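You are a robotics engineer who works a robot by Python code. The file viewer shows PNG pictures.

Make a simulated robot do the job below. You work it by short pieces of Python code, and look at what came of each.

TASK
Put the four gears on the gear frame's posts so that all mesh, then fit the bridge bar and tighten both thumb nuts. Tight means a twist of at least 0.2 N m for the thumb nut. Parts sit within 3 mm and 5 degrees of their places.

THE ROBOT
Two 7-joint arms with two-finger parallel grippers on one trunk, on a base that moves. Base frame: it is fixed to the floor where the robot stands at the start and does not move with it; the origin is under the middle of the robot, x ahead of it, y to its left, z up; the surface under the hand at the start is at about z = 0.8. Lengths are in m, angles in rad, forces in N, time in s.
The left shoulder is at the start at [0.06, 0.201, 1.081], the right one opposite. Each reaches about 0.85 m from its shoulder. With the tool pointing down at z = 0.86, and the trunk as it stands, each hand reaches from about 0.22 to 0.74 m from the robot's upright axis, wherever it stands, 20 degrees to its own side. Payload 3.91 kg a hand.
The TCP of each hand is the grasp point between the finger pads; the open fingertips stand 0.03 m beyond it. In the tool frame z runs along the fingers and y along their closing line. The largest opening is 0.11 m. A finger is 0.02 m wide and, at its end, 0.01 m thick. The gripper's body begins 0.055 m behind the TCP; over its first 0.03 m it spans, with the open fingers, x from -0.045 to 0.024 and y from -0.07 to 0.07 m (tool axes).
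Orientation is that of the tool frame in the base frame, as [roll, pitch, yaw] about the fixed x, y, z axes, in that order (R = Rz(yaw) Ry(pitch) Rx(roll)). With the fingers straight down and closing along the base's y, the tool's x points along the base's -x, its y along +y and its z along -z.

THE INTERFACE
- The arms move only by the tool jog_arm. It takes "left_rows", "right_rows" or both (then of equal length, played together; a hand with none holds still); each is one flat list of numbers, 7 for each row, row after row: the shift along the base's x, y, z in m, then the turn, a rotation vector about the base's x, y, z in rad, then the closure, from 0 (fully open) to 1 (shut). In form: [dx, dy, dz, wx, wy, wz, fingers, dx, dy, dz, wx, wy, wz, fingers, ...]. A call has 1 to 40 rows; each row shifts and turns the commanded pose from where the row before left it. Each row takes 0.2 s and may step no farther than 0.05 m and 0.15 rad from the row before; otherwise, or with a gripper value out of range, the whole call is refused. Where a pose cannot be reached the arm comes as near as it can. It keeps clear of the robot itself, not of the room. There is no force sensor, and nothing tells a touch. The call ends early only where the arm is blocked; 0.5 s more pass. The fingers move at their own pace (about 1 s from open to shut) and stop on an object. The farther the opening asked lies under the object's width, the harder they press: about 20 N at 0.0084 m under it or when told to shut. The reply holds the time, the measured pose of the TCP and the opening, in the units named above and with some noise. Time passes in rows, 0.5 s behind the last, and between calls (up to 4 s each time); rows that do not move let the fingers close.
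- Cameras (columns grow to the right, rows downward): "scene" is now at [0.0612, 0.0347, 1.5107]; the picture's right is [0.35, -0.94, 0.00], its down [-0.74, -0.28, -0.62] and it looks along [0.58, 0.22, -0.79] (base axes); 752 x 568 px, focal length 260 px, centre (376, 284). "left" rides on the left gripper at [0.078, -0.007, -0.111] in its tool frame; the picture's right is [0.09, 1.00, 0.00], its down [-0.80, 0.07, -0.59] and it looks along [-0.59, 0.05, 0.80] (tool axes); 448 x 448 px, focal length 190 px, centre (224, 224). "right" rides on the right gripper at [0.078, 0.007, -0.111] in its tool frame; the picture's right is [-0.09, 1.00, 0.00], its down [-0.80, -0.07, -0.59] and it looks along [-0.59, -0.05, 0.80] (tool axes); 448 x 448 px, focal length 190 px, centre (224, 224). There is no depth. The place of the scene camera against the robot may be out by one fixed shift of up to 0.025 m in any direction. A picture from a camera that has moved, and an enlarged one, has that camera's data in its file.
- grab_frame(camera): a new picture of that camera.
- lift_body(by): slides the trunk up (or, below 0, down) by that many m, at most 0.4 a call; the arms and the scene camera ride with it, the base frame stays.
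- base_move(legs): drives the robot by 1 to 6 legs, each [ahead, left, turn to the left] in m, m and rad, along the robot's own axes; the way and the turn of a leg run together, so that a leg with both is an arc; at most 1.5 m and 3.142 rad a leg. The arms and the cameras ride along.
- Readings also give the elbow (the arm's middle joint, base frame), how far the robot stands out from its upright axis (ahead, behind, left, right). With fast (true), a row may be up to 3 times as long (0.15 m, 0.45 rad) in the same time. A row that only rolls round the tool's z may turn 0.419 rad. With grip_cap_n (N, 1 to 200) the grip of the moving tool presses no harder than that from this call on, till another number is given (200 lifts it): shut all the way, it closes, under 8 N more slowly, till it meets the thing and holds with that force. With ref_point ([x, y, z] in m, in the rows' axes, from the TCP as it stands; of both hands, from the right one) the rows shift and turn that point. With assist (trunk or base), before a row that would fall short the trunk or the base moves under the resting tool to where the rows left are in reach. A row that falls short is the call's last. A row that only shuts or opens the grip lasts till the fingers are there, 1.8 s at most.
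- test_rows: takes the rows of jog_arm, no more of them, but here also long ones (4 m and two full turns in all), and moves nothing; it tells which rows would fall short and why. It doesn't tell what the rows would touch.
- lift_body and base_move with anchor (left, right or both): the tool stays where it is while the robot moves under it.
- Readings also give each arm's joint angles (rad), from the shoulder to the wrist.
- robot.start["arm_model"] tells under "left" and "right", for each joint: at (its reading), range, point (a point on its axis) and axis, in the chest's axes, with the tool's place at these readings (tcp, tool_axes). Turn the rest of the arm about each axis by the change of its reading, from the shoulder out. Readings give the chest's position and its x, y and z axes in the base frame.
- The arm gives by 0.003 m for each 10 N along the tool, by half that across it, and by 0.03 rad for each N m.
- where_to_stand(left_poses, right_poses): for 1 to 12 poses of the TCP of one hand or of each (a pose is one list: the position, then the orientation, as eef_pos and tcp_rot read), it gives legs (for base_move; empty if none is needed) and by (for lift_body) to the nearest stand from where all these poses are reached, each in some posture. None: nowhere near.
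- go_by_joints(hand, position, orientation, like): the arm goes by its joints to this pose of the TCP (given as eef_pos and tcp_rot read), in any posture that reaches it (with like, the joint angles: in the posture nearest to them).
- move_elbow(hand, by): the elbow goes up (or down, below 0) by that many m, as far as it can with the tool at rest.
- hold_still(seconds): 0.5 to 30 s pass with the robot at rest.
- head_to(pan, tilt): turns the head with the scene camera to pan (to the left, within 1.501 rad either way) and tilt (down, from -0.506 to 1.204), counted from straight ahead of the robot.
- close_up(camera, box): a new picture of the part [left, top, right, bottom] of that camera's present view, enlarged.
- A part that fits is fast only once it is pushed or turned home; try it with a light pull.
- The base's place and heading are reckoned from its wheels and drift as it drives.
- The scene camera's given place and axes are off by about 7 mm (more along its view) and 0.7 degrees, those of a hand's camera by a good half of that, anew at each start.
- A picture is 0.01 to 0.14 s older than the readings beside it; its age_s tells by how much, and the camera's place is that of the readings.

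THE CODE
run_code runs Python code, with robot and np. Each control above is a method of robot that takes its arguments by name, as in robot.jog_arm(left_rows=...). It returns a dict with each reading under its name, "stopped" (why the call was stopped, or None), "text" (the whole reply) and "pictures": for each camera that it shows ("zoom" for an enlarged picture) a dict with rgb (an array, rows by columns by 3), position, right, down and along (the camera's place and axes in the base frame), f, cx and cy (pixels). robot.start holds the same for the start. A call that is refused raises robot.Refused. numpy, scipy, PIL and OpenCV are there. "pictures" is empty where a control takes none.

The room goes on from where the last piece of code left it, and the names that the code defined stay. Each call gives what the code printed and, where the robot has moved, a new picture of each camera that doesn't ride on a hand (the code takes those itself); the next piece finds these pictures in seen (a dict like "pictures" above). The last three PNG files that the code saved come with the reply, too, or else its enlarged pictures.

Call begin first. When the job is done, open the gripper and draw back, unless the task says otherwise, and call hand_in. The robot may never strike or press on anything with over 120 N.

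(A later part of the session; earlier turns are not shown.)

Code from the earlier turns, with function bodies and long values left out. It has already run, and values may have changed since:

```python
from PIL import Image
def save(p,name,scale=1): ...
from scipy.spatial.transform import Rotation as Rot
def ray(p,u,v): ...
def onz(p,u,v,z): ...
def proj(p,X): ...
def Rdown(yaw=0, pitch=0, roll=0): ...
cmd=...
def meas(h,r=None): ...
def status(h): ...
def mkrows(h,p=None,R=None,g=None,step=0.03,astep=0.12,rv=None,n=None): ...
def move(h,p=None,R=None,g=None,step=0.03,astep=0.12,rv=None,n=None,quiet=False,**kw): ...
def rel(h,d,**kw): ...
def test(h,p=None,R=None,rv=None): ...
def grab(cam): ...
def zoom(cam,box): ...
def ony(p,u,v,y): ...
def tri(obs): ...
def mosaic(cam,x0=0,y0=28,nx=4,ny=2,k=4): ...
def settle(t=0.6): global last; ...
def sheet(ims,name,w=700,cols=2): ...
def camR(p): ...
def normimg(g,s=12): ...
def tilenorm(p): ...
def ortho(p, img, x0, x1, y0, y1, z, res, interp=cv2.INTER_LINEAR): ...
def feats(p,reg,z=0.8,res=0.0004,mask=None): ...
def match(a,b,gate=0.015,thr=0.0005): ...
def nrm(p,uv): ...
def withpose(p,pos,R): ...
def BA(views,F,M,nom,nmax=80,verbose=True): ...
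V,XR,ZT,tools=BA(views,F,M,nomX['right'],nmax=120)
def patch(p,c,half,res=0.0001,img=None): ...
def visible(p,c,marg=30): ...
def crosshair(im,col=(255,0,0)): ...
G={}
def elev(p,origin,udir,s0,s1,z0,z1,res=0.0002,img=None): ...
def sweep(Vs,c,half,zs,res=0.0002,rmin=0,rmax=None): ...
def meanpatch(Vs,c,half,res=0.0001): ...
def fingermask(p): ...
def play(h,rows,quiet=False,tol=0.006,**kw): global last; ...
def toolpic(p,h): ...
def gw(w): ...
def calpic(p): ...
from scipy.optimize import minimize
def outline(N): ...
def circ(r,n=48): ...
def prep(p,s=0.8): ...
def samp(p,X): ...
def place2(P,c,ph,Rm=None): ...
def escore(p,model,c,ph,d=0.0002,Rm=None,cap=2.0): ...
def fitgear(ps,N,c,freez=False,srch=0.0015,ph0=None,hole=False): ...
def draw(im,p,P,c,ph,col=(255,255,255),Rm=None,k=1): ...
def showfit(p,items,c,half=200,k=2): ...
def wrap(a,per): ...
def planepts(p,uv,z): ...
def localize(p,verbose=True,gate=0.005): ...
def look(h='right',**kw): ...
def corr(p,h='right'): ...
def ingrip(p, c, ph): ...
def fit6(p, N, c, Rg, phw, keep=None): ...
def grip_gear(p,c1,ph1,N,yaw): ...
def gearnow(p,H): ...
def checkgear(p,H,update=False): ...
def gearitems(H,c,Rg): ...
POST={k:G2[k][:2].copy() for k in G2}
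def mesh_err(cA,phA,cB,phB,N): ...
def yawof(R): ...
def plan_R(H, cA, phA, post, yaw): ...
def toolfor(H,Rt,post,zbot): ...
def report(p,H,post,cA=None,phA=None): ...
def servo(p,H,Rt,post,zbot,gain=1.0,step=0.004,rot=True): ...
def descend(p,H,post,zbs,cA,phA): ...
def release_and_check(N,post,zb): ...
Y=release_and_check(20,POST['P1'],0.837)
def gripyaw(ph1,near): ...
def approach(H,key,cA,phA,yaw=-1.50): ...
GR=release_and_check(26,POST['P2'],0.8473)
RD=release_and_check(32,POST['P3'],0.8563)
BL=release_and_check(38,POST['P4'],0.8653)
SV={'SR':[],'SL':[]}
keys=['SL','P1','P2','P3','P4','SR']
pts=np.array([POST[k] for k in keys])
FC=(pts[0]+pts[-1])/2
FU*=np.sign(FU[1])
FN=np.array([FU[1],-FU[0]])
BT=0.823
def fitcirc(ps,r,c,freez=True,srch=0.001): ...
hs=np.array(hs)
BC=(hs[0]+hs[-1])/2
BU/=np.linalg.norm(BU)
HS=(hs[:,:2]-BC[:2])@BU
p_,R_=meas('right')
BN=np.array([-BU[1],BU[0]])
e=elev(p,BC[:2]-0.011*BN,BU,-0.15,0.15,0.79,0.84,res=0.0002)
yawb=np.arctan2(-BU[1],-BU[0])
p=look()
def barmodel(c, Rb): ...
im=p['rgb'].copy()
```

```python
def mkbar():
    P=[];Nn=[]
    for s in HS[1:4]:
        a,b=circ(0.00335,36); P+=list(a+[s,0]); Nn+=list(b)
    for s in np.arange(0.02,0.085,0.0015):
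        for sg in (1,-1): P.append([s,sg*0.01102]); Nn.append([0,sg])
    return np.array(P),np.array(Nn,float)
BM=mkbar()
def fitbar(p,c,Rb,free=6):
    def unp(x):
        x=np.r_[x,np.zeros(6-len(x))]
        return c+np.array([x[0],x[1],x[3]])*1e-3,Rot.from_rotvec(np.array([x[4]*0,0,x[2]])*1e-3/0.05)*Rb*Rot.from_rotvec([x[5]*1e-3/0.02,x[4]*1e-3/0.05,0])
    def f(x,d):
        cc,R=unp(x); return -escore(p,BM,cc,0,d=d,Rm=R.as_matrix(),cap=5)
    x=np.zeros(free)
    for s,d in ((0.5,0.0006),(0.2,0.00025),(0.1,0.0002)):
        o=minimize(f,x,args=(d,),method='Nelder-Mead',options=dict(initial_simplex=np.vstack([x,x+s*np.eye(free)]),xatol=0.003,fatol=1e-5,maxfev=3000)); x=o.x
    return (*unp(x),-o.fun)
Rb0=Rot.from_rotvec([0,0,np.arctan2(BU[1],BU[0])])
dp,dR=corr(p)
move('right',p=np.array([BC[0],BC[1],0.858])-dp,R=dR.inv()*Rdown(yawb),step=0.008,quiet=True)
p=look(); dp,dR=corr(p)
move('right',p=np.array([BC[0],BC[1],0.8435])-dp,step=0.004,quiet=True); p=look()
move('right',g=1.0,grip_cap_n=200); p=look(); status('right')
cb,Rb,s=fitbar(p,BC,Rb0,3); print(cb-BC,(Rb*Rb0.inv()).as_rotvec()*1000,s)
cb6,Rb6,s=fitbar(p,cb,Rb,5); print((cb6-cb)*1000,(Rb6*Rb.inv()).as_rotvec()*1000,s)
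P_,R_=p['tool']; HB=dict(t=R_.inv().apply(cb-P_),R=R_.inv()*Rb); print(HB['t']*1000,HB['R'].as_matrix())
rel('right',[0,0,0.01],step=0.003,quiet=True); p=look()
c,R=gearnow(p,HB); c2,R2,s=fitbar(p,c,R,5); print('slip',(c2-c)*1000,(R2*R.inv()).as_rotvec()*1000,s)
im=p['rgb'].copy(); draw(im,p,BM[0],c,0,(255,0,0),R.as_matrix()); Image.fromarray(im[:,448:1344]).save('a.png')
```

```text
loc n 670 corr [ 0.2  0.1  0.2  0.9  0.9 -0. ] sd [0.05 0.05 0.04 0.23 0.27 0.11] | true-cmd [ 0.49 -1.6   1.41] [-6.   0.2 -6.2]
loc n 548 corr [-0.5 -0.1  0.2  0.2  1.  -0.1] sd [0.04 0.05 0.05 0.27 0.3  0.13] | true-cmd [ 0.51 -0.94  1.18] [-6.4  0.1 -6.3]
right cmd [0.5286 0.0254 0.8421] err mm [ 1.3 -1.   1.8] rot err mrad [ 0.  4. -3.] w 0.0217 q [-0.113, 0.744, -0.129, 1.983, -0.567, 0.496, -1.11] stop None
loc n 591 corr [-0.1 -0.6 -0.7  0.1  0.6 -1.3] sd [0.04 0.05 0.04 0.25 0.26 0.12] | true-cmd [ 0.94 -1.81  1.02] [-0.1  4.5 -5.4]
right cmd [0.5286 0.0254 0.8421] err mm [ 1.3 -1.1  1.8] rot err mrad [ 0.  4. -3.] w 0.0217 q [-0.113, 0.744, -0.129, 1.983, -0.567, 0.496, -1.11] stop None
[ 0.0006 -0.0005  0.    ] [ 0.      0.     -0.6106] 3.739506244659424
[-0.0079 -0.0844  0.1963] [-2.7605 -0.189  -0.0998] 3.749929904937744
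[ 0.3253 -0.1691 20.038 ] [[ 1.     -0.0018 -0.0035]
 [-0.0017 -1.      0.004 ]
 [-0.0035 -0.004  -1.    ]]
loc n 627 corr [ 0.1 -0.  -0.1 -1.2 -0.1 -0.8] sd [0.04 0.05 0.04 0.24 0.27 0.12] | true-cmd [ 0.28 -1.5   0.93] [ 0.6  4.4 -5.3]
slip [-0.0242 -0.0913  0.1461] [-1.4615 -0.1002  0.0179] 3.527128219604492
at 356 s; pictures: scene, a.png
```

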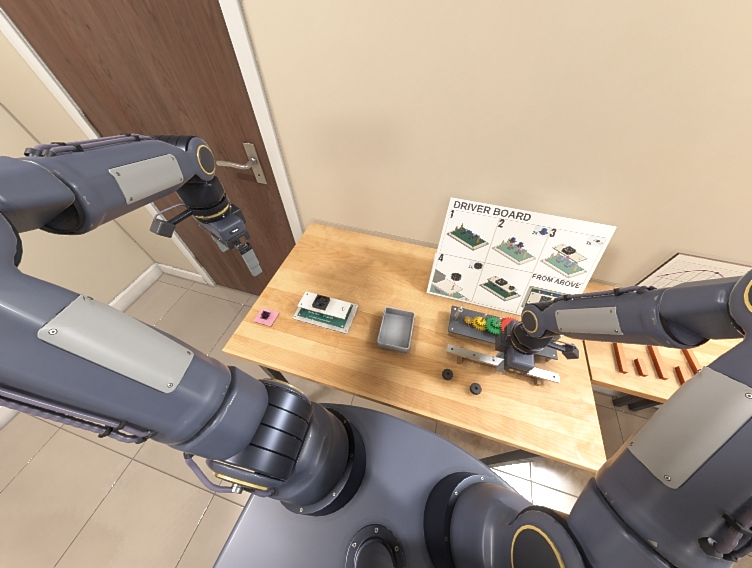

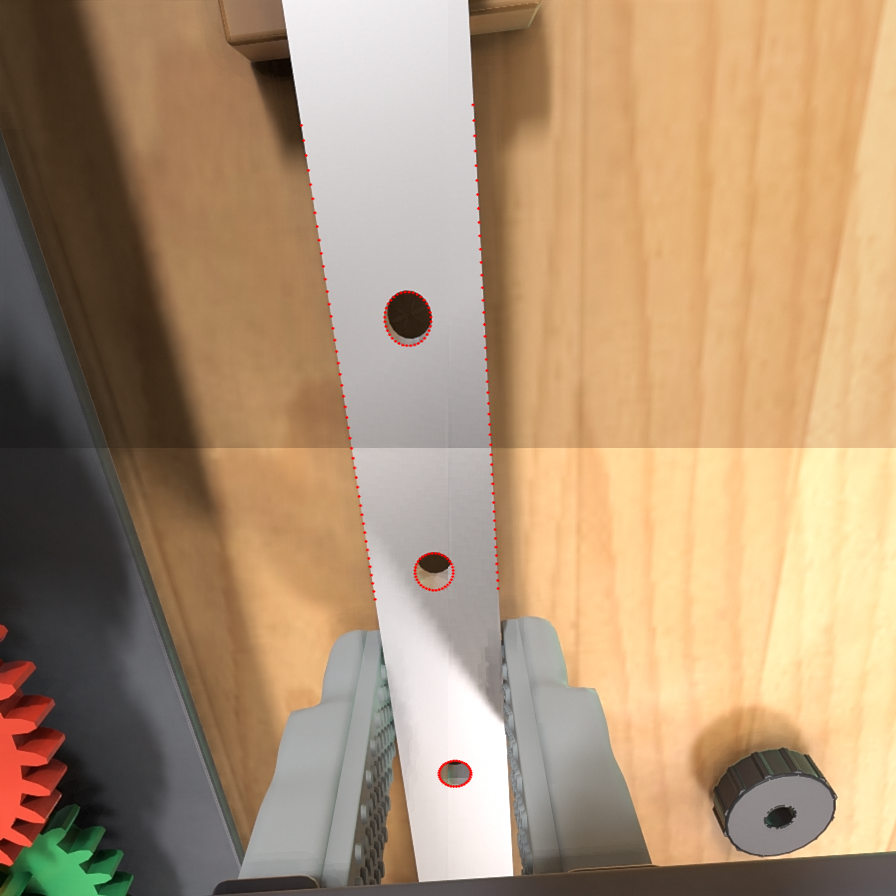

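```python
move('right',p=[0.53,0.025,0.98],step=0.015,quiet=True)
t=test('right',rv=[0,0,-np.pi])
move('right',rv=[0,0,-np.pi/2],astep=0.08)
save(grab('scene'),'b.png')
move('right',rv=[0,0,-np.pi/2],astep=0.08)
RbT=Rot.from_rotvec([0,0,np.arctan2(FU[1],FU[0])])
RtB=RbT*HB['R'].inv()
def bartool(zbot,Rt=None): 
    Rt=RtB if Rt is None else Rt
    return np.array([FC[0],FC[1],zbot+0.008])-Rt.apply(HB['t'])
move('right',p=bartool(0.945),R=RtB,step=0.015,quiet=True)
move('right',p=bartool(0.922)+[-0.001,0.001,0],step=0.008)
def barrep(p):
    c,R=gearnow(p,HB); c2,R2,s=fitbar(p,c,R,5)
    print(' slip',((c2-c)*1000).round(2),((R2*R.inv()).as_rotvec()*1000).round(1),round(s,2))
    for k,h in (('SL',HS[0]),('SR',HS[-1])):
        b=c+R.apply([h,0,-0.008]); print(' ',k,'off',((b[:2]-POST[k])*1000).round(2),'z %.4f'%b[2],end='')
    print(' rot',((R*RbT.inv()).as_rotvec()*1000).round(1))
    return c,R,c2,R2
p=look(); c,R,c2,R2=barrep(p)
im=p['rgb'].copy(); draw(im,p,BM[0],c,0,(255,0,0),R.as_matrix()); Image.fromarray(im[:,448:1344]).save('a.png')
```

```text
every row is in reach
right cmd [0.53  0.025 0.98 ] err mm [ 1.1 -0.1  0.3] rot err mrad [-1.  0. -0.] w 0.0217 q [-0.433, 0.428, -0.354, 1.93, -0.271, 0.857, 0.215] stop None
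right cmd [0.53  0.025 0.98 ] err mm [ 1.  -0.2  0.5] rot err mrad [ 0.  0. -3.] w 0.0217 q [-0.737, 0.515, -0.752, 1.929, -0.01, 0.838, 1.555] stop None
right cmd [0.623  0.0321 0.95  ] err mm [ 1.2 -1.1  0.7] rot err mrad [ 2. -2. -5.] w 0.0217 q [-0.539, 0.77, -0.646, 1.597, 0.105, 0.897, 1.48] stop None
loc n 1359 corr [ 0.7  1.1 -0.   1.8  0.6 -0.8] sd [0.04 0.03 0.03 0.08 0.12 0.05] | true-cmd [ 1.43 -0.33  1.44] [ 2.5 -1.1 -5.1]
 slip [0.02 0.32 0.42] [-1.8 -0.1 -0.6] 3.5
  SL off [1.12 0.78] z 0.9237  SR off [-0.19  0.71] z 0.9231 rot [ 2.5 -1.1 -5.1]
at 370 s; pictures: scene, b.png, a.png
```

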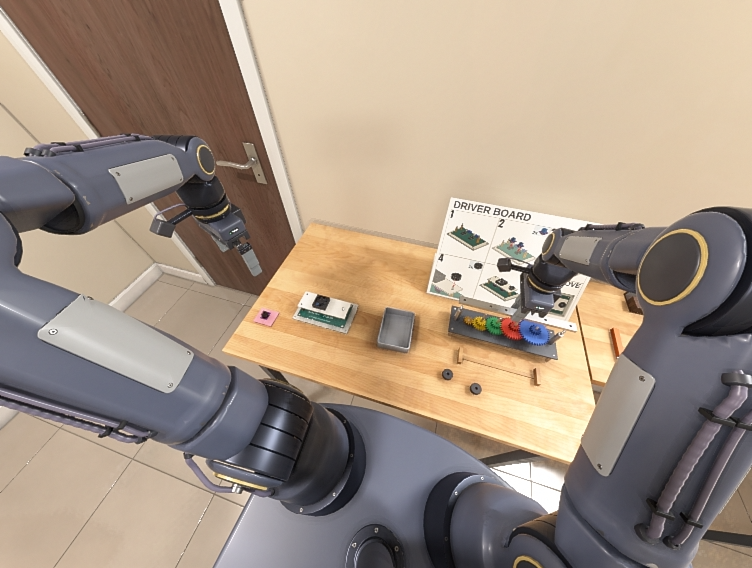

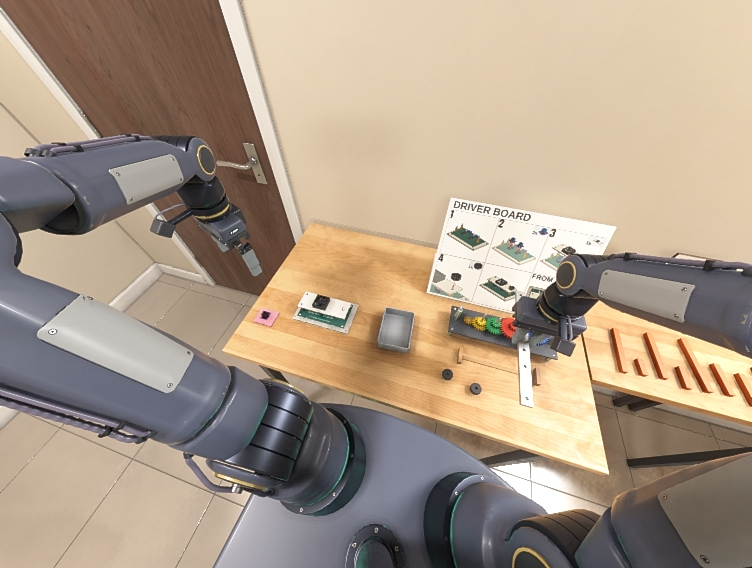

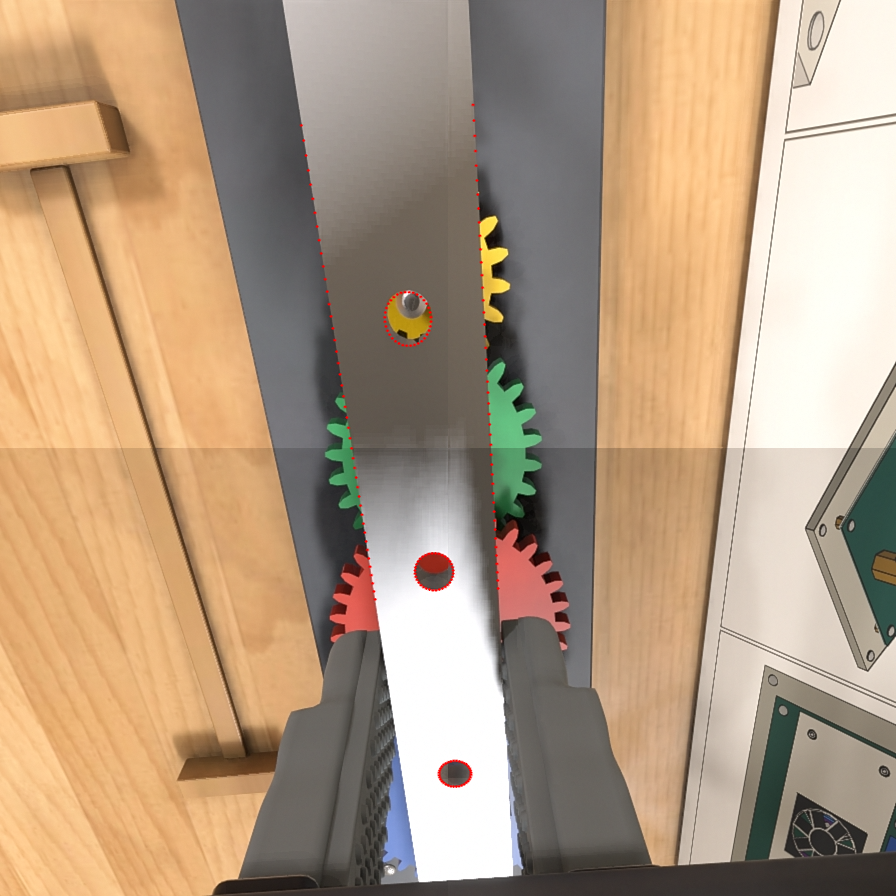

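```python
def barservo(p,zbot,gain=1.0,rg=(0,0,1),step=0.003):
    dp,dR=corr(p)
    err=(RtB*p['tool'][1].inv()).as_rotvec()*np.array(rg)
    Rc=Rot.from_rotvec(err)*cmd['right']['R']
    tgt=bartool(zbot,dR*Rc); cur=cmd['right']['p']; new=tgt-dp; new[:2]=cur[:2]+gain*(new[:2]-cur[:2])
    move('right',p=new,R=Rc,step=step,quiet=True)
    p=look(); barrep(p); return p
p=barservo(p,0.915,rg=(0.5,0,0.8))
p=barservo(p,0.911,rg=(0,0,0.7))
p=barservo(p,0.908,gain=0.7,rg=(0,0,0.5))
save(zoom('scene',[445,262,585,368]),'a.png',1.6)
```

```text
loc n 1448 corr [-0.4  0.1  0.3  0.5 -1.3 -1. ] sd [0.03 0.03 0.03 0.08 0.11 0.05] | true-cmd [ 1.21 -0.72  0.98] [ 3.  -0.  -0.4]
 slip [0.01 0.19 0.23] [-1.8 -0.1 -0.6] 3.48
  SL off [-0.71 -0.41] z 0.9148  SR off [ 0.22 -0.32] z 0.9143 rot [ 1.8 -0.   3.7]
loc n 1337 corr [ 0.4  0.2 -0.1 -0.1 -0.6  0.1] sd [0.03 0.03 0.03 0.08 0.11 0.06] | true-cmd [ 1.11 -0.24  1.06] [3.1 0.2 2.2]
 slip [0.02 0.33 0.45] [-0.5 -0.  -0.3] 3.43
  SL off [-0.57  0.45] z 0.9113  SR off [0.34 0.53] z 0.9108 rot [1.9 0.2 3.6]
loc n 1336 corr [ 0.6 -0.8 -0.4 -0.   0.1 -1.7] sd [0.03 0.03 0.02 0.08 0.11 0.06] | true-cmd [ 1.4  -0.03  1.16] [ 2.1  1.3 -4.7]
 slip [-0.    0.28  0.35] [-0.9 -0.1 -1. ] 3.45
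  SL off [0.89 0.37] z 0.9082  SR off [-0.42  0.31] z 0.9080 rot [ 0.8  1.3 -5.1]
at 375 s; pictures: scene, a.png
```

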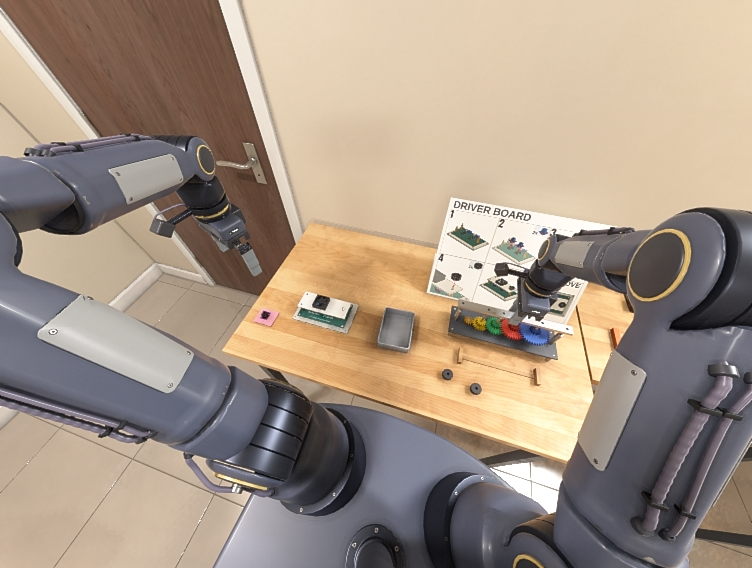

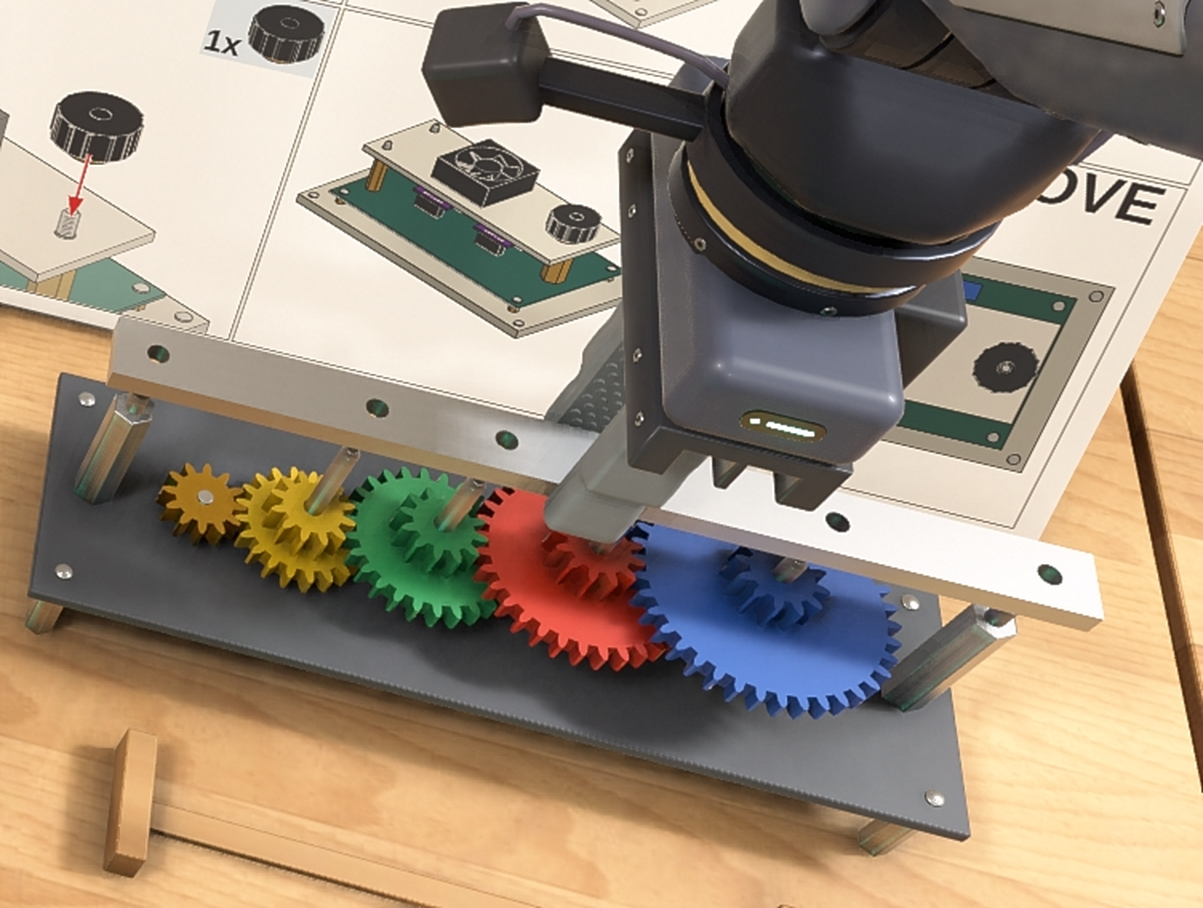

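```python
for i in range(4):
    p=barservo(p,0.907,gain=0.6,rg=(0,0,0.4))
    c,R=gearnow(p,HB)
    e=max(np.linalg.norm((c+R.apply([h,0,-0.008]))[:2]-POST[k]) for k,h in (('SL',HS[0]),('SR',HS[-1])))
    if e<0.00055: break
Image.new('RGB',(8,8)).save('a.png')
```

```text
loc n 1320 corr [-0.5  0.1 -0.5  0.5  0.6  0.2] sd [0.03 0.03 0.02 0.08 0.11 0.06] | true-cmd [ 0.97 -0.68  1.32] [ 2.   1.2 -6.7]
 slip [0.01 0.2  0.24] [-1.2 -0.1 -0.9] 3.49
  SL off [ 0.3  -0.48] z 0.9073  SR off [-1.   -0.55] z 0.9070 rot [ 0.7  1.2 -5. ]
loc n 1303 corr [-0.1 -0.3  0.1 -0.4 -0.3 -0. ] sd [0.03 0.03 0.02 0.09 0.11 0.06] | true-cmd [ 0.83 -0.55  1.47] [1.2 2.3 0.1]
 slip [0.03 0.24 0.3 ] [-1.9 -0.1 -0.3] 3.46
  SL off [-0.8  -0.13] z 0.9072  SR off [ 0.17 -0.05] z 0.9071 rot [-0.1  2.3  3.8]
loc n 1286 corr [ 0.9  0.9 -0.1  0.9 -0.4 -0.5] sd [0.03 0.03 0.02 0.09 0.11 0.06] | true-cmd [ 0.65 -0.18  0.65] [1.2 2.4 1.5]
 slip [0.01 0.3  0.38] [-1.7 -0.1 -0.9] 3.4
  SL off [-0.78  0.29] z 0.9062  SR off [0.15 0.37] z 0.9062 rot [-0.   2.4  3.7]
loc n 1210 corr [-0.2  1.2 -0.8  0.6 -0.7 -1.1] sd [0.03 0.04 0.04 0.12 0.13 0.09] | true-cmd [ 0.87 -0.52  0.86] [1.2 2.4 3. ]
 slip [0.   0.21 0.26] [-0.5 -0.  -1. ] 3.43
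  SL off [-0.39 -0.25] z 0.9072  SR off [ 0.55 -0.17] z 0.9072 rot [-0.   2.4  3.7]
at 379 s; pictures: scene, a.png
```

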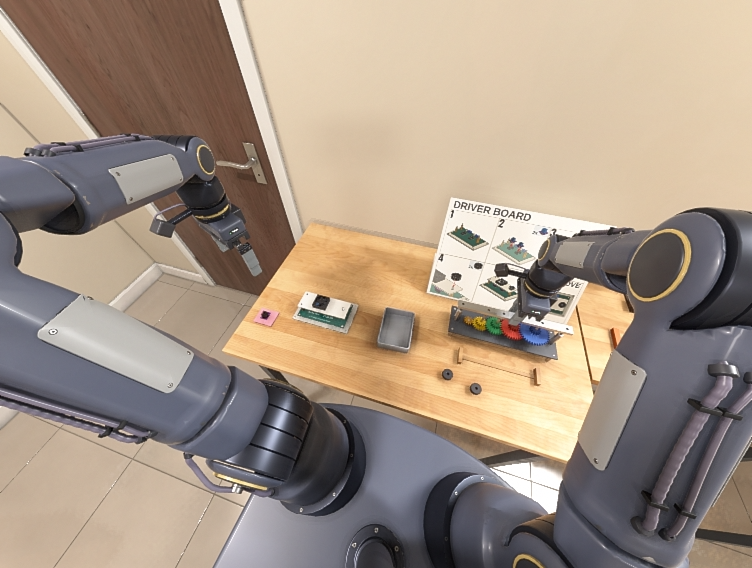

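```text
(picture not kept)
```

```python
for zb in (0.903,0.899,0.894,0.890):
    p=barservo(p,zb,gain=0.4,rg=(0,0,0),step=0.0015)
    c,R=gearnow(p,HB); c2,R2,s=fitbar(p,c,R,5)
    if np.linalg.norm(c2-c)>0.0012 or (R2*R.inv()).magnitude()>0.008 or c[2]-0.008-zb>0.0015: print('halt'); break
save(zoom('scene',[445,262,585,368]),'a.png',1.6)
```

```text
loc n 1201 corr [ 1.1  0.4 -0.7 -0.3 -0.8  0.3] sd [0.03 0.04 0.03 0.11 0.12 0.08] | true-cmd [ 1.26 -0.49  0.44] [1.1 2.3 2.9]
 slip [-0.    0.25  0.32] [ 0.1  0.  -1.5] 3.43
  SL off [-0.03 -0.14] z 0.9026  SR off [ 0.89 -0.06] z 0.9026 rot [-0.1  2.3  3.6]
loc n 1190 corr [-0.8 -0.  -0.1  0.5 -0.9 -0.5] sd [0.03 0.03 0.03 0.1  0.12 0.07] | true-cmd [ 1.45 -0.73  1.28] [1.3 2.4 2.9]
 slip [0.01 0.33 0.46] [ 0.9  0.1 -1.3] 3.45
  SL off [-0.01 -0.33] z 0.8999  SR off [ 0.9  -0.25] z 0.8998 rot [0.1 2.4 3.6]
loc n 1269 corr [-1.1  0.5  0.7  0.  -0.6 -0.7] sd [0.03 0.03 0.02 0.09 0.11 0.05] | true-cmd [ 1.25 -0.77  0.55] [1.1 2.3 3. ]
 slip [0.02 0.27 0.37] [ 0.2  0.  -1.2] 3.69
  SL off [-0.4  -0.26] z 0.8933  SR off [ 0.53 -0.18] z 0.8933 rot [-0.1  2.3  3.7]
loc n 1196 corr [ 0.3  0.1 -0.5  1.   0.1 -0.3] sd [0.03 0.03 0.02 0.09 0.11 0.06] | true-cmd [ 1.43 -0.21  0.84] [1.  2.2 2.9]
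 slip [0.01 0.2  0.28] [ 2.7  0.2 -1.5] 3.83
  SL off [-0.24  0.39] z 0.8903  SR off [0.66 0.47] z 0.8903 rot [-0.2  2.2  3.6]
at 385 s; pictures: scene, a.png
```

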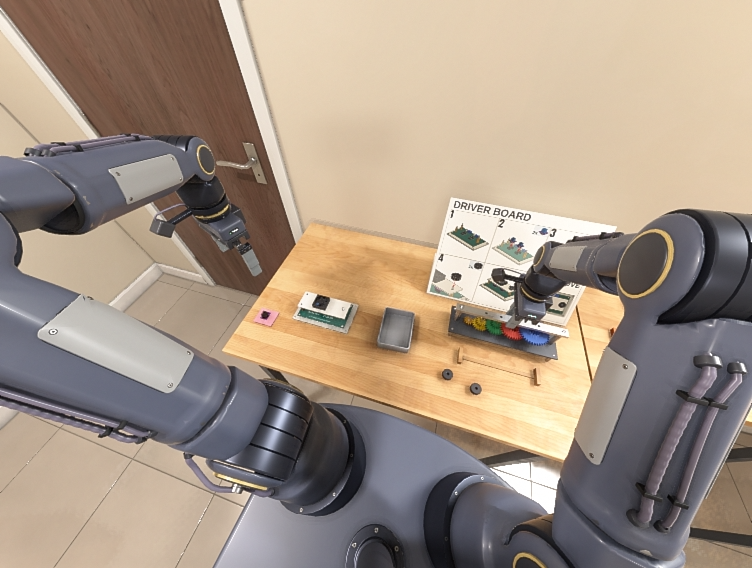

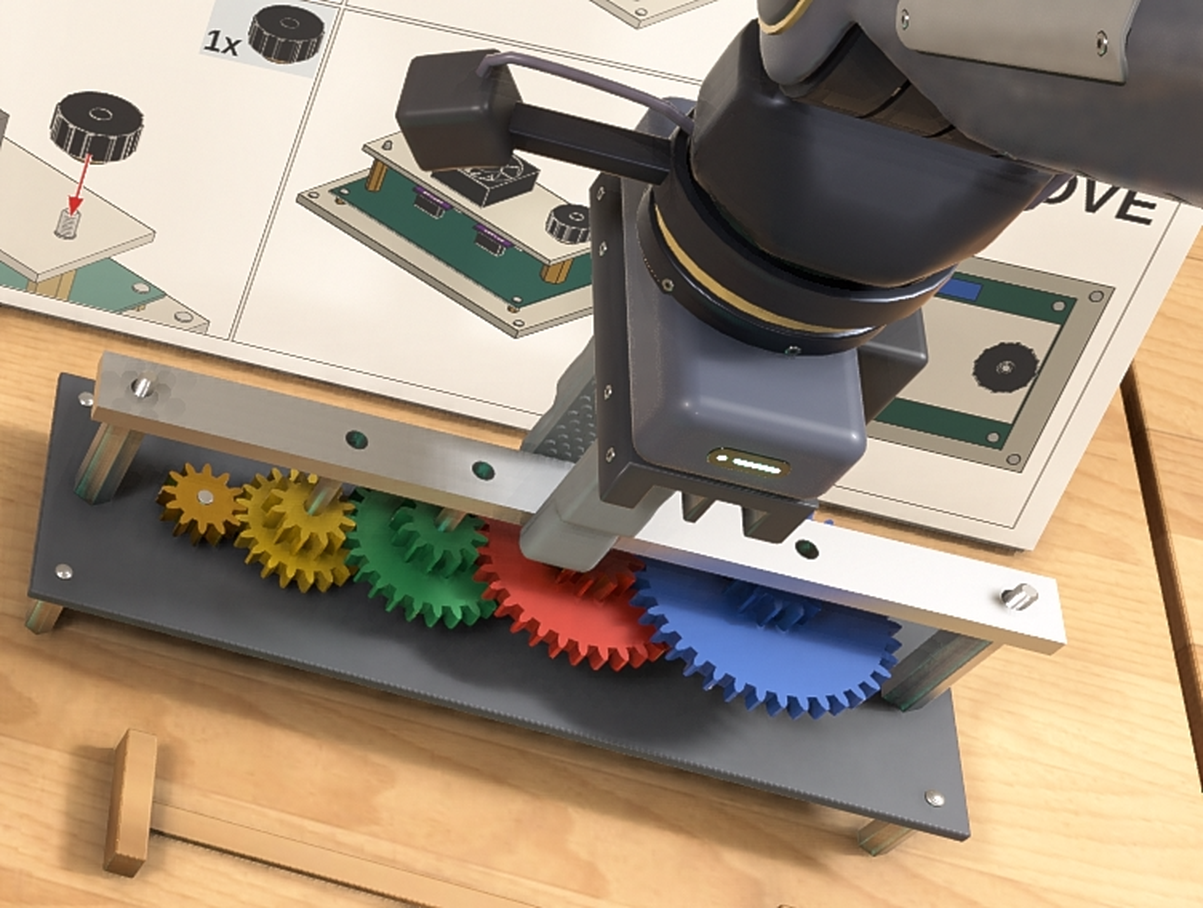

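```python
for zb in (0.8872,0.8855,0.8845):
    p=barservo(p,zb,gain=0.4,rg=(0,0,0),step=0.001)
    c,R=gearnow(p,HB); c2,R2,s=fitbar(p,c,R,5)
    if np.linalg.norm(c2-c)>0.0012 or (R2*R.inv()).magnitude()>0.008 or c[2]-0.008-zb>0.0008: print('halt'); break
Image.fromarray(p['rgb'][:,448:1344]).save('a.png')
```

```text
loc n 1126 corr [ 0.7  0.7 -0.2  0.5 -0.3 -1. ] sd [0.03 0.03 0.03 0.1  0.11 0.06] | true-cmd [ 1.71 -0.05  0.88] [1.  2.  1.6]
 slip [0.03 0.14 0.2 ] [ 4.4  0.3 -1.2] 3.86
  SL off [0.12 0.39] z 0.8872  SR off [0.69 0.44] z 0.8873 rot [-0.2  2.   2.3]
loc n 1155 corr [ 0.2  0.5 -0.2 -0.4 -0.3  0.3] sd [0.03 0.03 0.02 0.1  0.11 0.06] | true-cmd [1.29 0.07 2.56] [1.5 1.6 2.8]
 slip [0.02 0.16 0.26] [ 4.7  0.3 -1.7] 3.94
  SL off [-0.62  0.34] z 0.8872  SR off [0.27 0.42] z 0.8871 rot [0.2 1.6 3.5]
halt
at 388 s; pictures: scene, a.png
```

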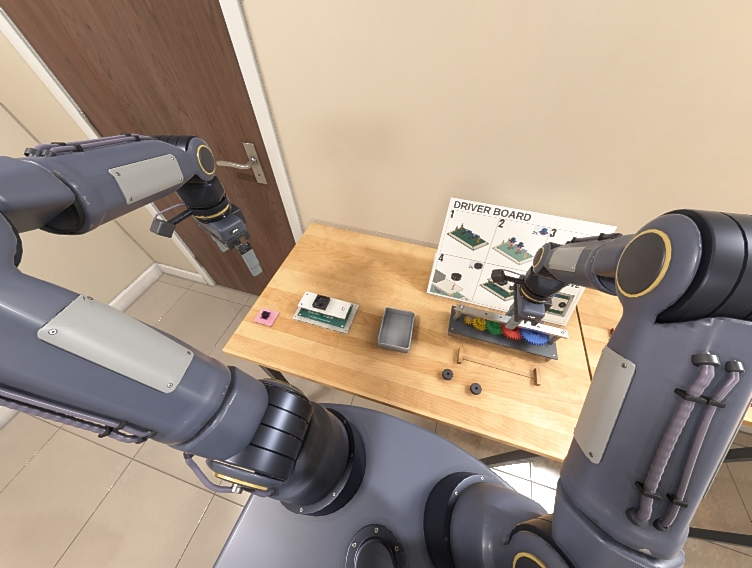

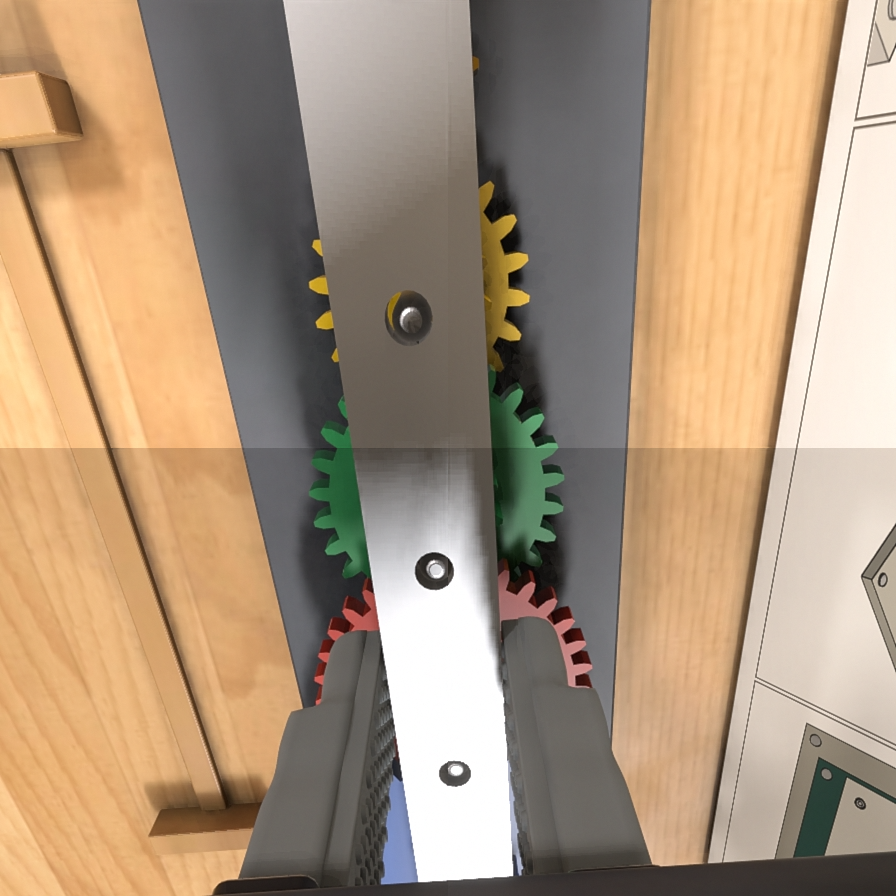

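```python
rel('right',[0,0,0.001],quiet=True)
move('right',g=gw(0.045),quiet=True); settle()
rel('right',[0,0,0.03],step=0.008,quiet=True); rel('right',[0,0,0.04],quiet=True)
move('right',p=[0.56,0.03,0.99],R=Rdown(0.068),g=0,quiet=True)
test('right',p=[0.54,0.03,0.97],R=Rdown(0.068,-0.6))
move('right',p=[0.55,0.03,0.97],R=Rdown(0.068,-0.6))
p=look()
e=elev(p,FC-0.011*FN,-FU,-0.15,0.15,0.82,0.93,res=0.0002); Image.fromarray(e).save('a.png'); save(p,'b.png',0.8)
```

```text
every row is in reach
right cmd [0.55 0.03 0.97] err mm [ 0.9 -0.7  2.3] rot err mrad [ 6.  1. -3.] w 0.1097 q [-0.911, 0.471, -0.918, 2.297, -0.733, -0.049, 0.73] stop None
loc n 1129 corr [-0.6  0.1 -1.1 -0.3 -0.5 -0.1] sd [0.03 0.03 0.02 0.06 0.11 0.05] | true-cmd [ 0.26 -0.23  1.01] [ 3.8  3.4 -4.8]
at 398 s; pictures: scene, a.png, b.png
```

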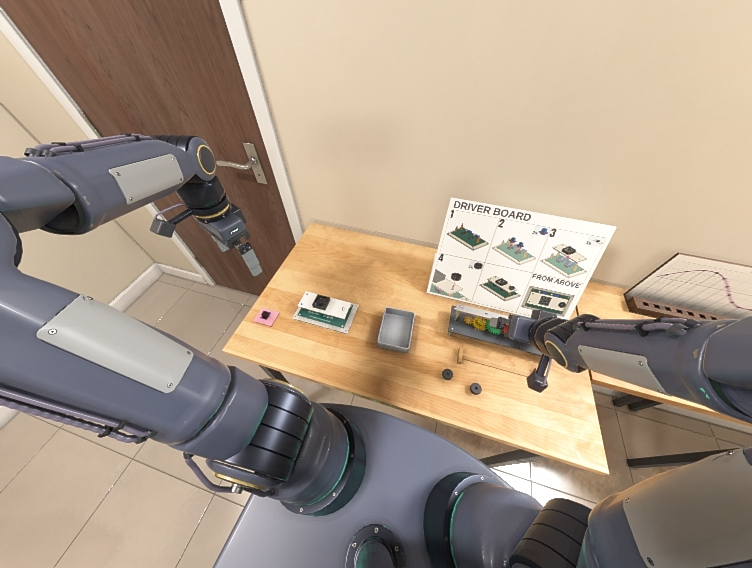

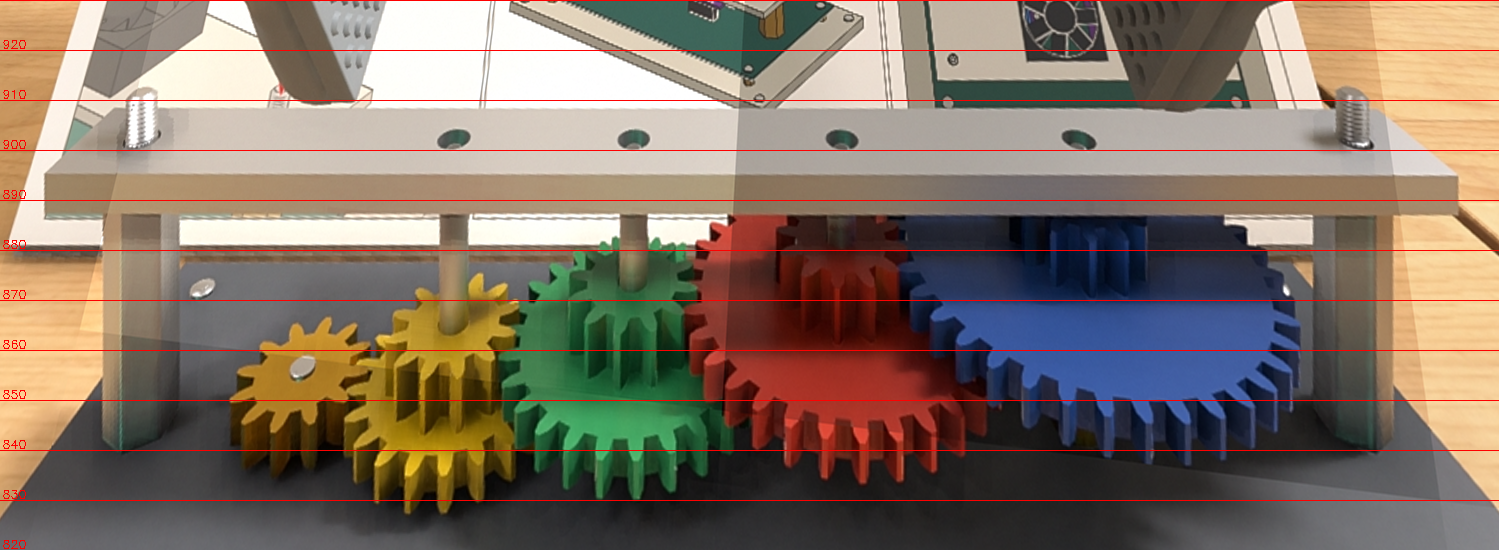

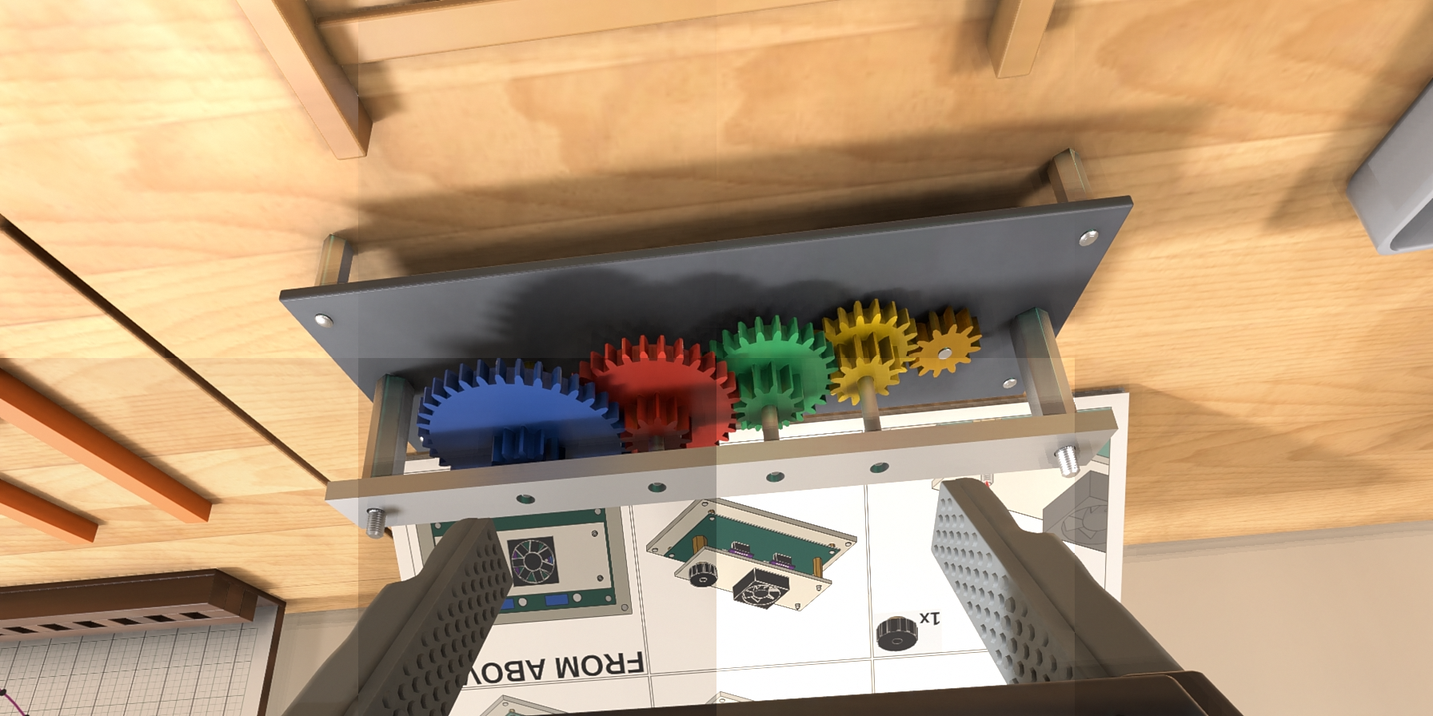

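```python
move('right',p=[0.52,0.08,0.99],R=Rdown(0.8),g=gw(0.045),quiet=True)
move('right',p=[0.456,0.148,0.95],R=Rdown(1.57),quiet=True)
move('right',p=[0.456,0.148,0.86],step=0.015)
p=look()
NT=0.8145
for r_ in (0.0125,0.0128,0.013,0.0133,0.0136):
    print(r_,fitcirc([p],r_,[0.4562,0.147,NT],freez=False,srch=0.0015))
Image.fromarray(np.hstack([crosshair(patch(p,[0.4562,0.147,NT],0.02,0.00006)),crosshair(patch(p,[0.445,0.075,NT],0.02,0.00006))])).save('a.png')
```

```text
right cmd [0.456 0.148 0.86 ] err mm [ 1.2 -0.5  2.2] rot err mrad [-5.  1.  1.] w 0.0453 q [-0.422, 0.77, -0.002, 2.135, -0.719, 0.496, -0.469] stop None
loc n 617 corr [-0.2  0.3 -1.1  0.1 -0.3  0.1] sd [0.04 0.05 0.02 0.26 0.21 0.09] | true-cmd [ 0.92 -0.88  1.44] [-2.8  2.1 -2. ]
0.0125 (array([0.4565, 0.1479, 0.8145]), np.float64(1.1273701190948486))
0.0128 (array([0.4569, 0.1469, 0.8145]), np.float64(1.857662558555603))
0.013 (array([0.4569, 0.1467, 0.8145]), np.float64(1.8137563467025757))
0.0133 (array([0.4574, 0.1469, 0.8145]), np.float64(1.9603615999221802))
0.0136 (array([0.457 , 0.1468, 0.8145]), np.float64(2.064601182937622))
at 404 s; pictures: scene, a.png
```

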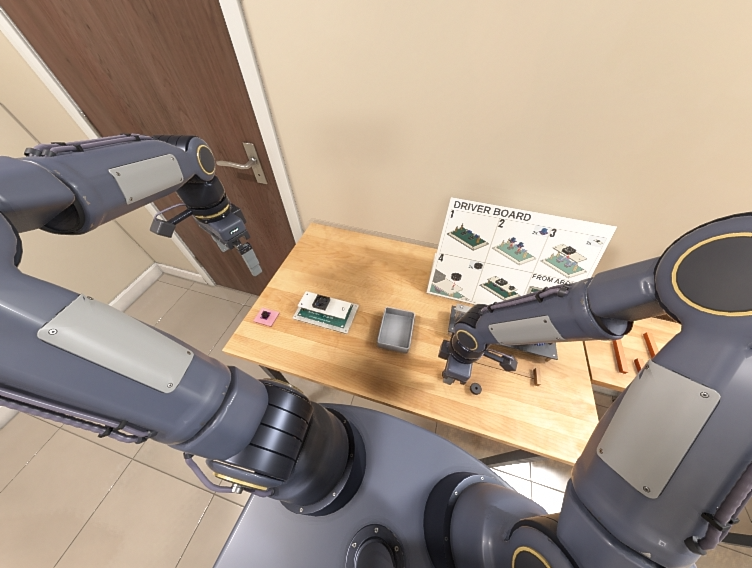

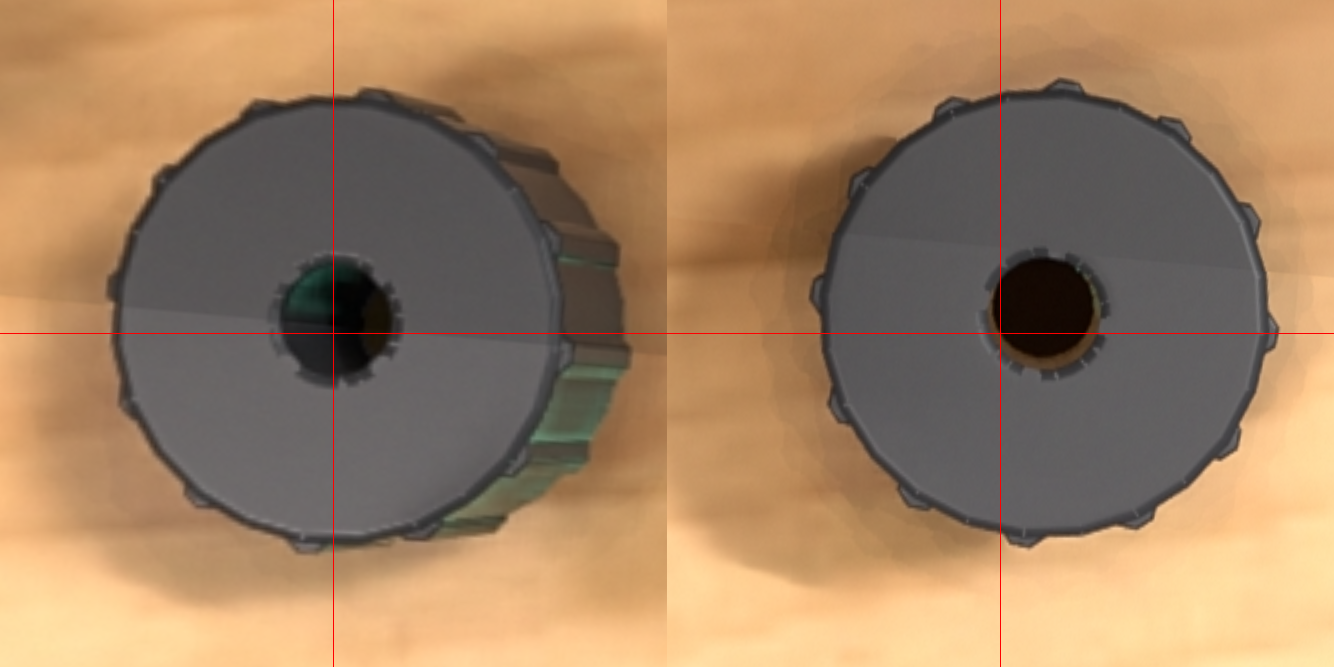

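```python
def mknut():
    P=[];Nn=[]
    for r,n in ((0.0128,72),(0.0134,72),(0.0034,24)):
        a,b=circ(r,n); P+=list(a); Nn+=list(b)
    for k in range(12):
        for d in (-0.03,0,0.03):
            a=k*np.pi/6+d; P.append(0.01405*np.array([np.cos(a),np.sin(a)])); Nn.append([np.cos(a),np.sin(a)])
    return np.array(P),np.array(Nn)
NM=mknut()
def fitnut(p,c,freez=False,srch=0.0012,Rm=None):
    ps=p if isinstance(p,list) else [p]
    c=np.array(c,float); st=np.arange(-srch,srch+1e-9,0.0003)
    m0=(NM[0][:168],NM[1][:168])
    _,dx,dy=max((sum(escore(q,m0,c+[dx,dy,0],0,0.0002,Rm=Rm) for q in ps),dx,dy) for dx in st for dy in st)
    f=lambda x:-sum(escore(q,m0,c+x*1e-3*[1,1,freez],0,0.00015,Rm=Rm) for q in ps)
    x0=np.array([dx*1e3,dy*1e3,0]); o=minimize(f,x0,method='Nelder-Mead',options=dict(initial_simplex=np.vstack([x0,x0+0.15*np.eye(3)]),xatol=0.005,fatol=1e-5))
    c=c+o.x*1e-3*[1,1,freez]
    a=np.arange(720)*np.pi/360; d=np.c_[np.cos(a),np.sin(a)]
    g=sum(samp(q,place2(d*0.01375,c,0,Rm)).sum(1) for q in ps)
    hh=(g*np.exp(12j*a)).sum(); ph=np.angle(-hh)/12
    return c,ph,-o.fun/len(ps)
c1,ph1,s=fitnut(p,[0.457,0.1468,NT]); print(c1,np.degrees(ph1),s)
def grip_nut(p,c1,yaw):
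    dp,dR=corr(p); tgt=np.array([c1[0],c1[1],0.8338])
    move('right',p=tgt-dp+[0,0,0.014],R=dR.inv()*Rdown(yaw),step=0.008,quiet=True)
    p=look(); dp,dR=corr(p)
    move('right',p=tgt-dp,step=0.004,quiet=True); p=look()
    a,pa,s=fitnut(p,c1); print('before closing',a,np.degrees(pa),'tool',p['tool'][0])
    move('right',g=1.0,grip_cap_n=200,quiet=True); p=look(); status('right')
    a,pa,s=fitnut(p,c1); print('gripped',a,np.degrees(pa),s)
    t,Rr=ingrip(p,a,pa); print('in tool',t*1000,'axis',Rr.apply([0,0,1])*1000)
    return dict(t=t,R=Rr,p0=p)
HN=grip_nut(p,c1,gripyaw(np.radians(-9.6),1.57))
rel('right',[0,0,0.02],step=0.006,quiet=True); rel('right',[0,0,0.08],step=0.02,quiet=True)
p=look(); c,Rg=gearnow(p,HN); a,pa,s=fitnut(p,c); print((a-c)*1000,s)
Image.fromarray(np.hstack([showfit(q,[(NM[0],gearnow(q,HN)[0],0,(255,0,0),gearnow(q,HN)[1].as_matrix())],gearnow(q,HN)[0],120,3) for q in (HN['p0'],p)])).save('a.png')
```

```text
[0.4569 0.1469 0.8145] -9.266756837489753 1.407200813293457
loc n 581 corr [ 0.4 -0.  -0.5  0.1  0.   0.5] sd [0.03 0.05 0.03 0.28 0.16 0.08] | true-cmd [ 0.3  -0.38  0.99] [-6.1 -0.8 -5.6]
loc n 500 corr [ 0.7 -0.1 -0.8  0.7  0.1  1.2] sd [0.04 0.05 0.03 0.3  0.22 0.11] | true-cmd [ 0.95 -0.12  0.75] [-5.9 -1.1 -5.7]
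before closing [0.4569 0.1469 0.8145] -9.59105598905586 tool [0.4576 0.1471 0.8336]
loc n 442 corr [ 0.6  0.6 -0.7 -0.1  1.3  0.7] sd [0.06 0.06 0.03 0.36 0.36 0.14] | true-cmd [ 1.28 -0.77  1.19] [-0.4  5.4 -5.8]
right cmd [0.4566 0.1472 0.8328] err mm [ 1.1 -0.8  1.7] rot err mrad [ 0.  4. -6.] w 0.0256 q [-0.417, 0.853, -0.035, 2.126, -0.796, 0.417, -0.501] stop None
gripped [0.4579 0.1468 0.8145] -11.986293881070777 1.2504327297210693
in tool [-0.256  -0.1004 19.4991] axis [  -2.633     3.1055 -999.9917]
loc n 1447 corr [-0.2  0.1  0.3 -0.6  0.1  0.2] sd [0.03 0.04 0.02 0.16 0.11 0.03] | true-cmd [-0.16 -0.71  1.88] [-0.6  4.5 -5.5]
[-0.0688 -0.0023  0.    ] 1.2604386806488037
at 412 s; pictures: scene, a.png
```

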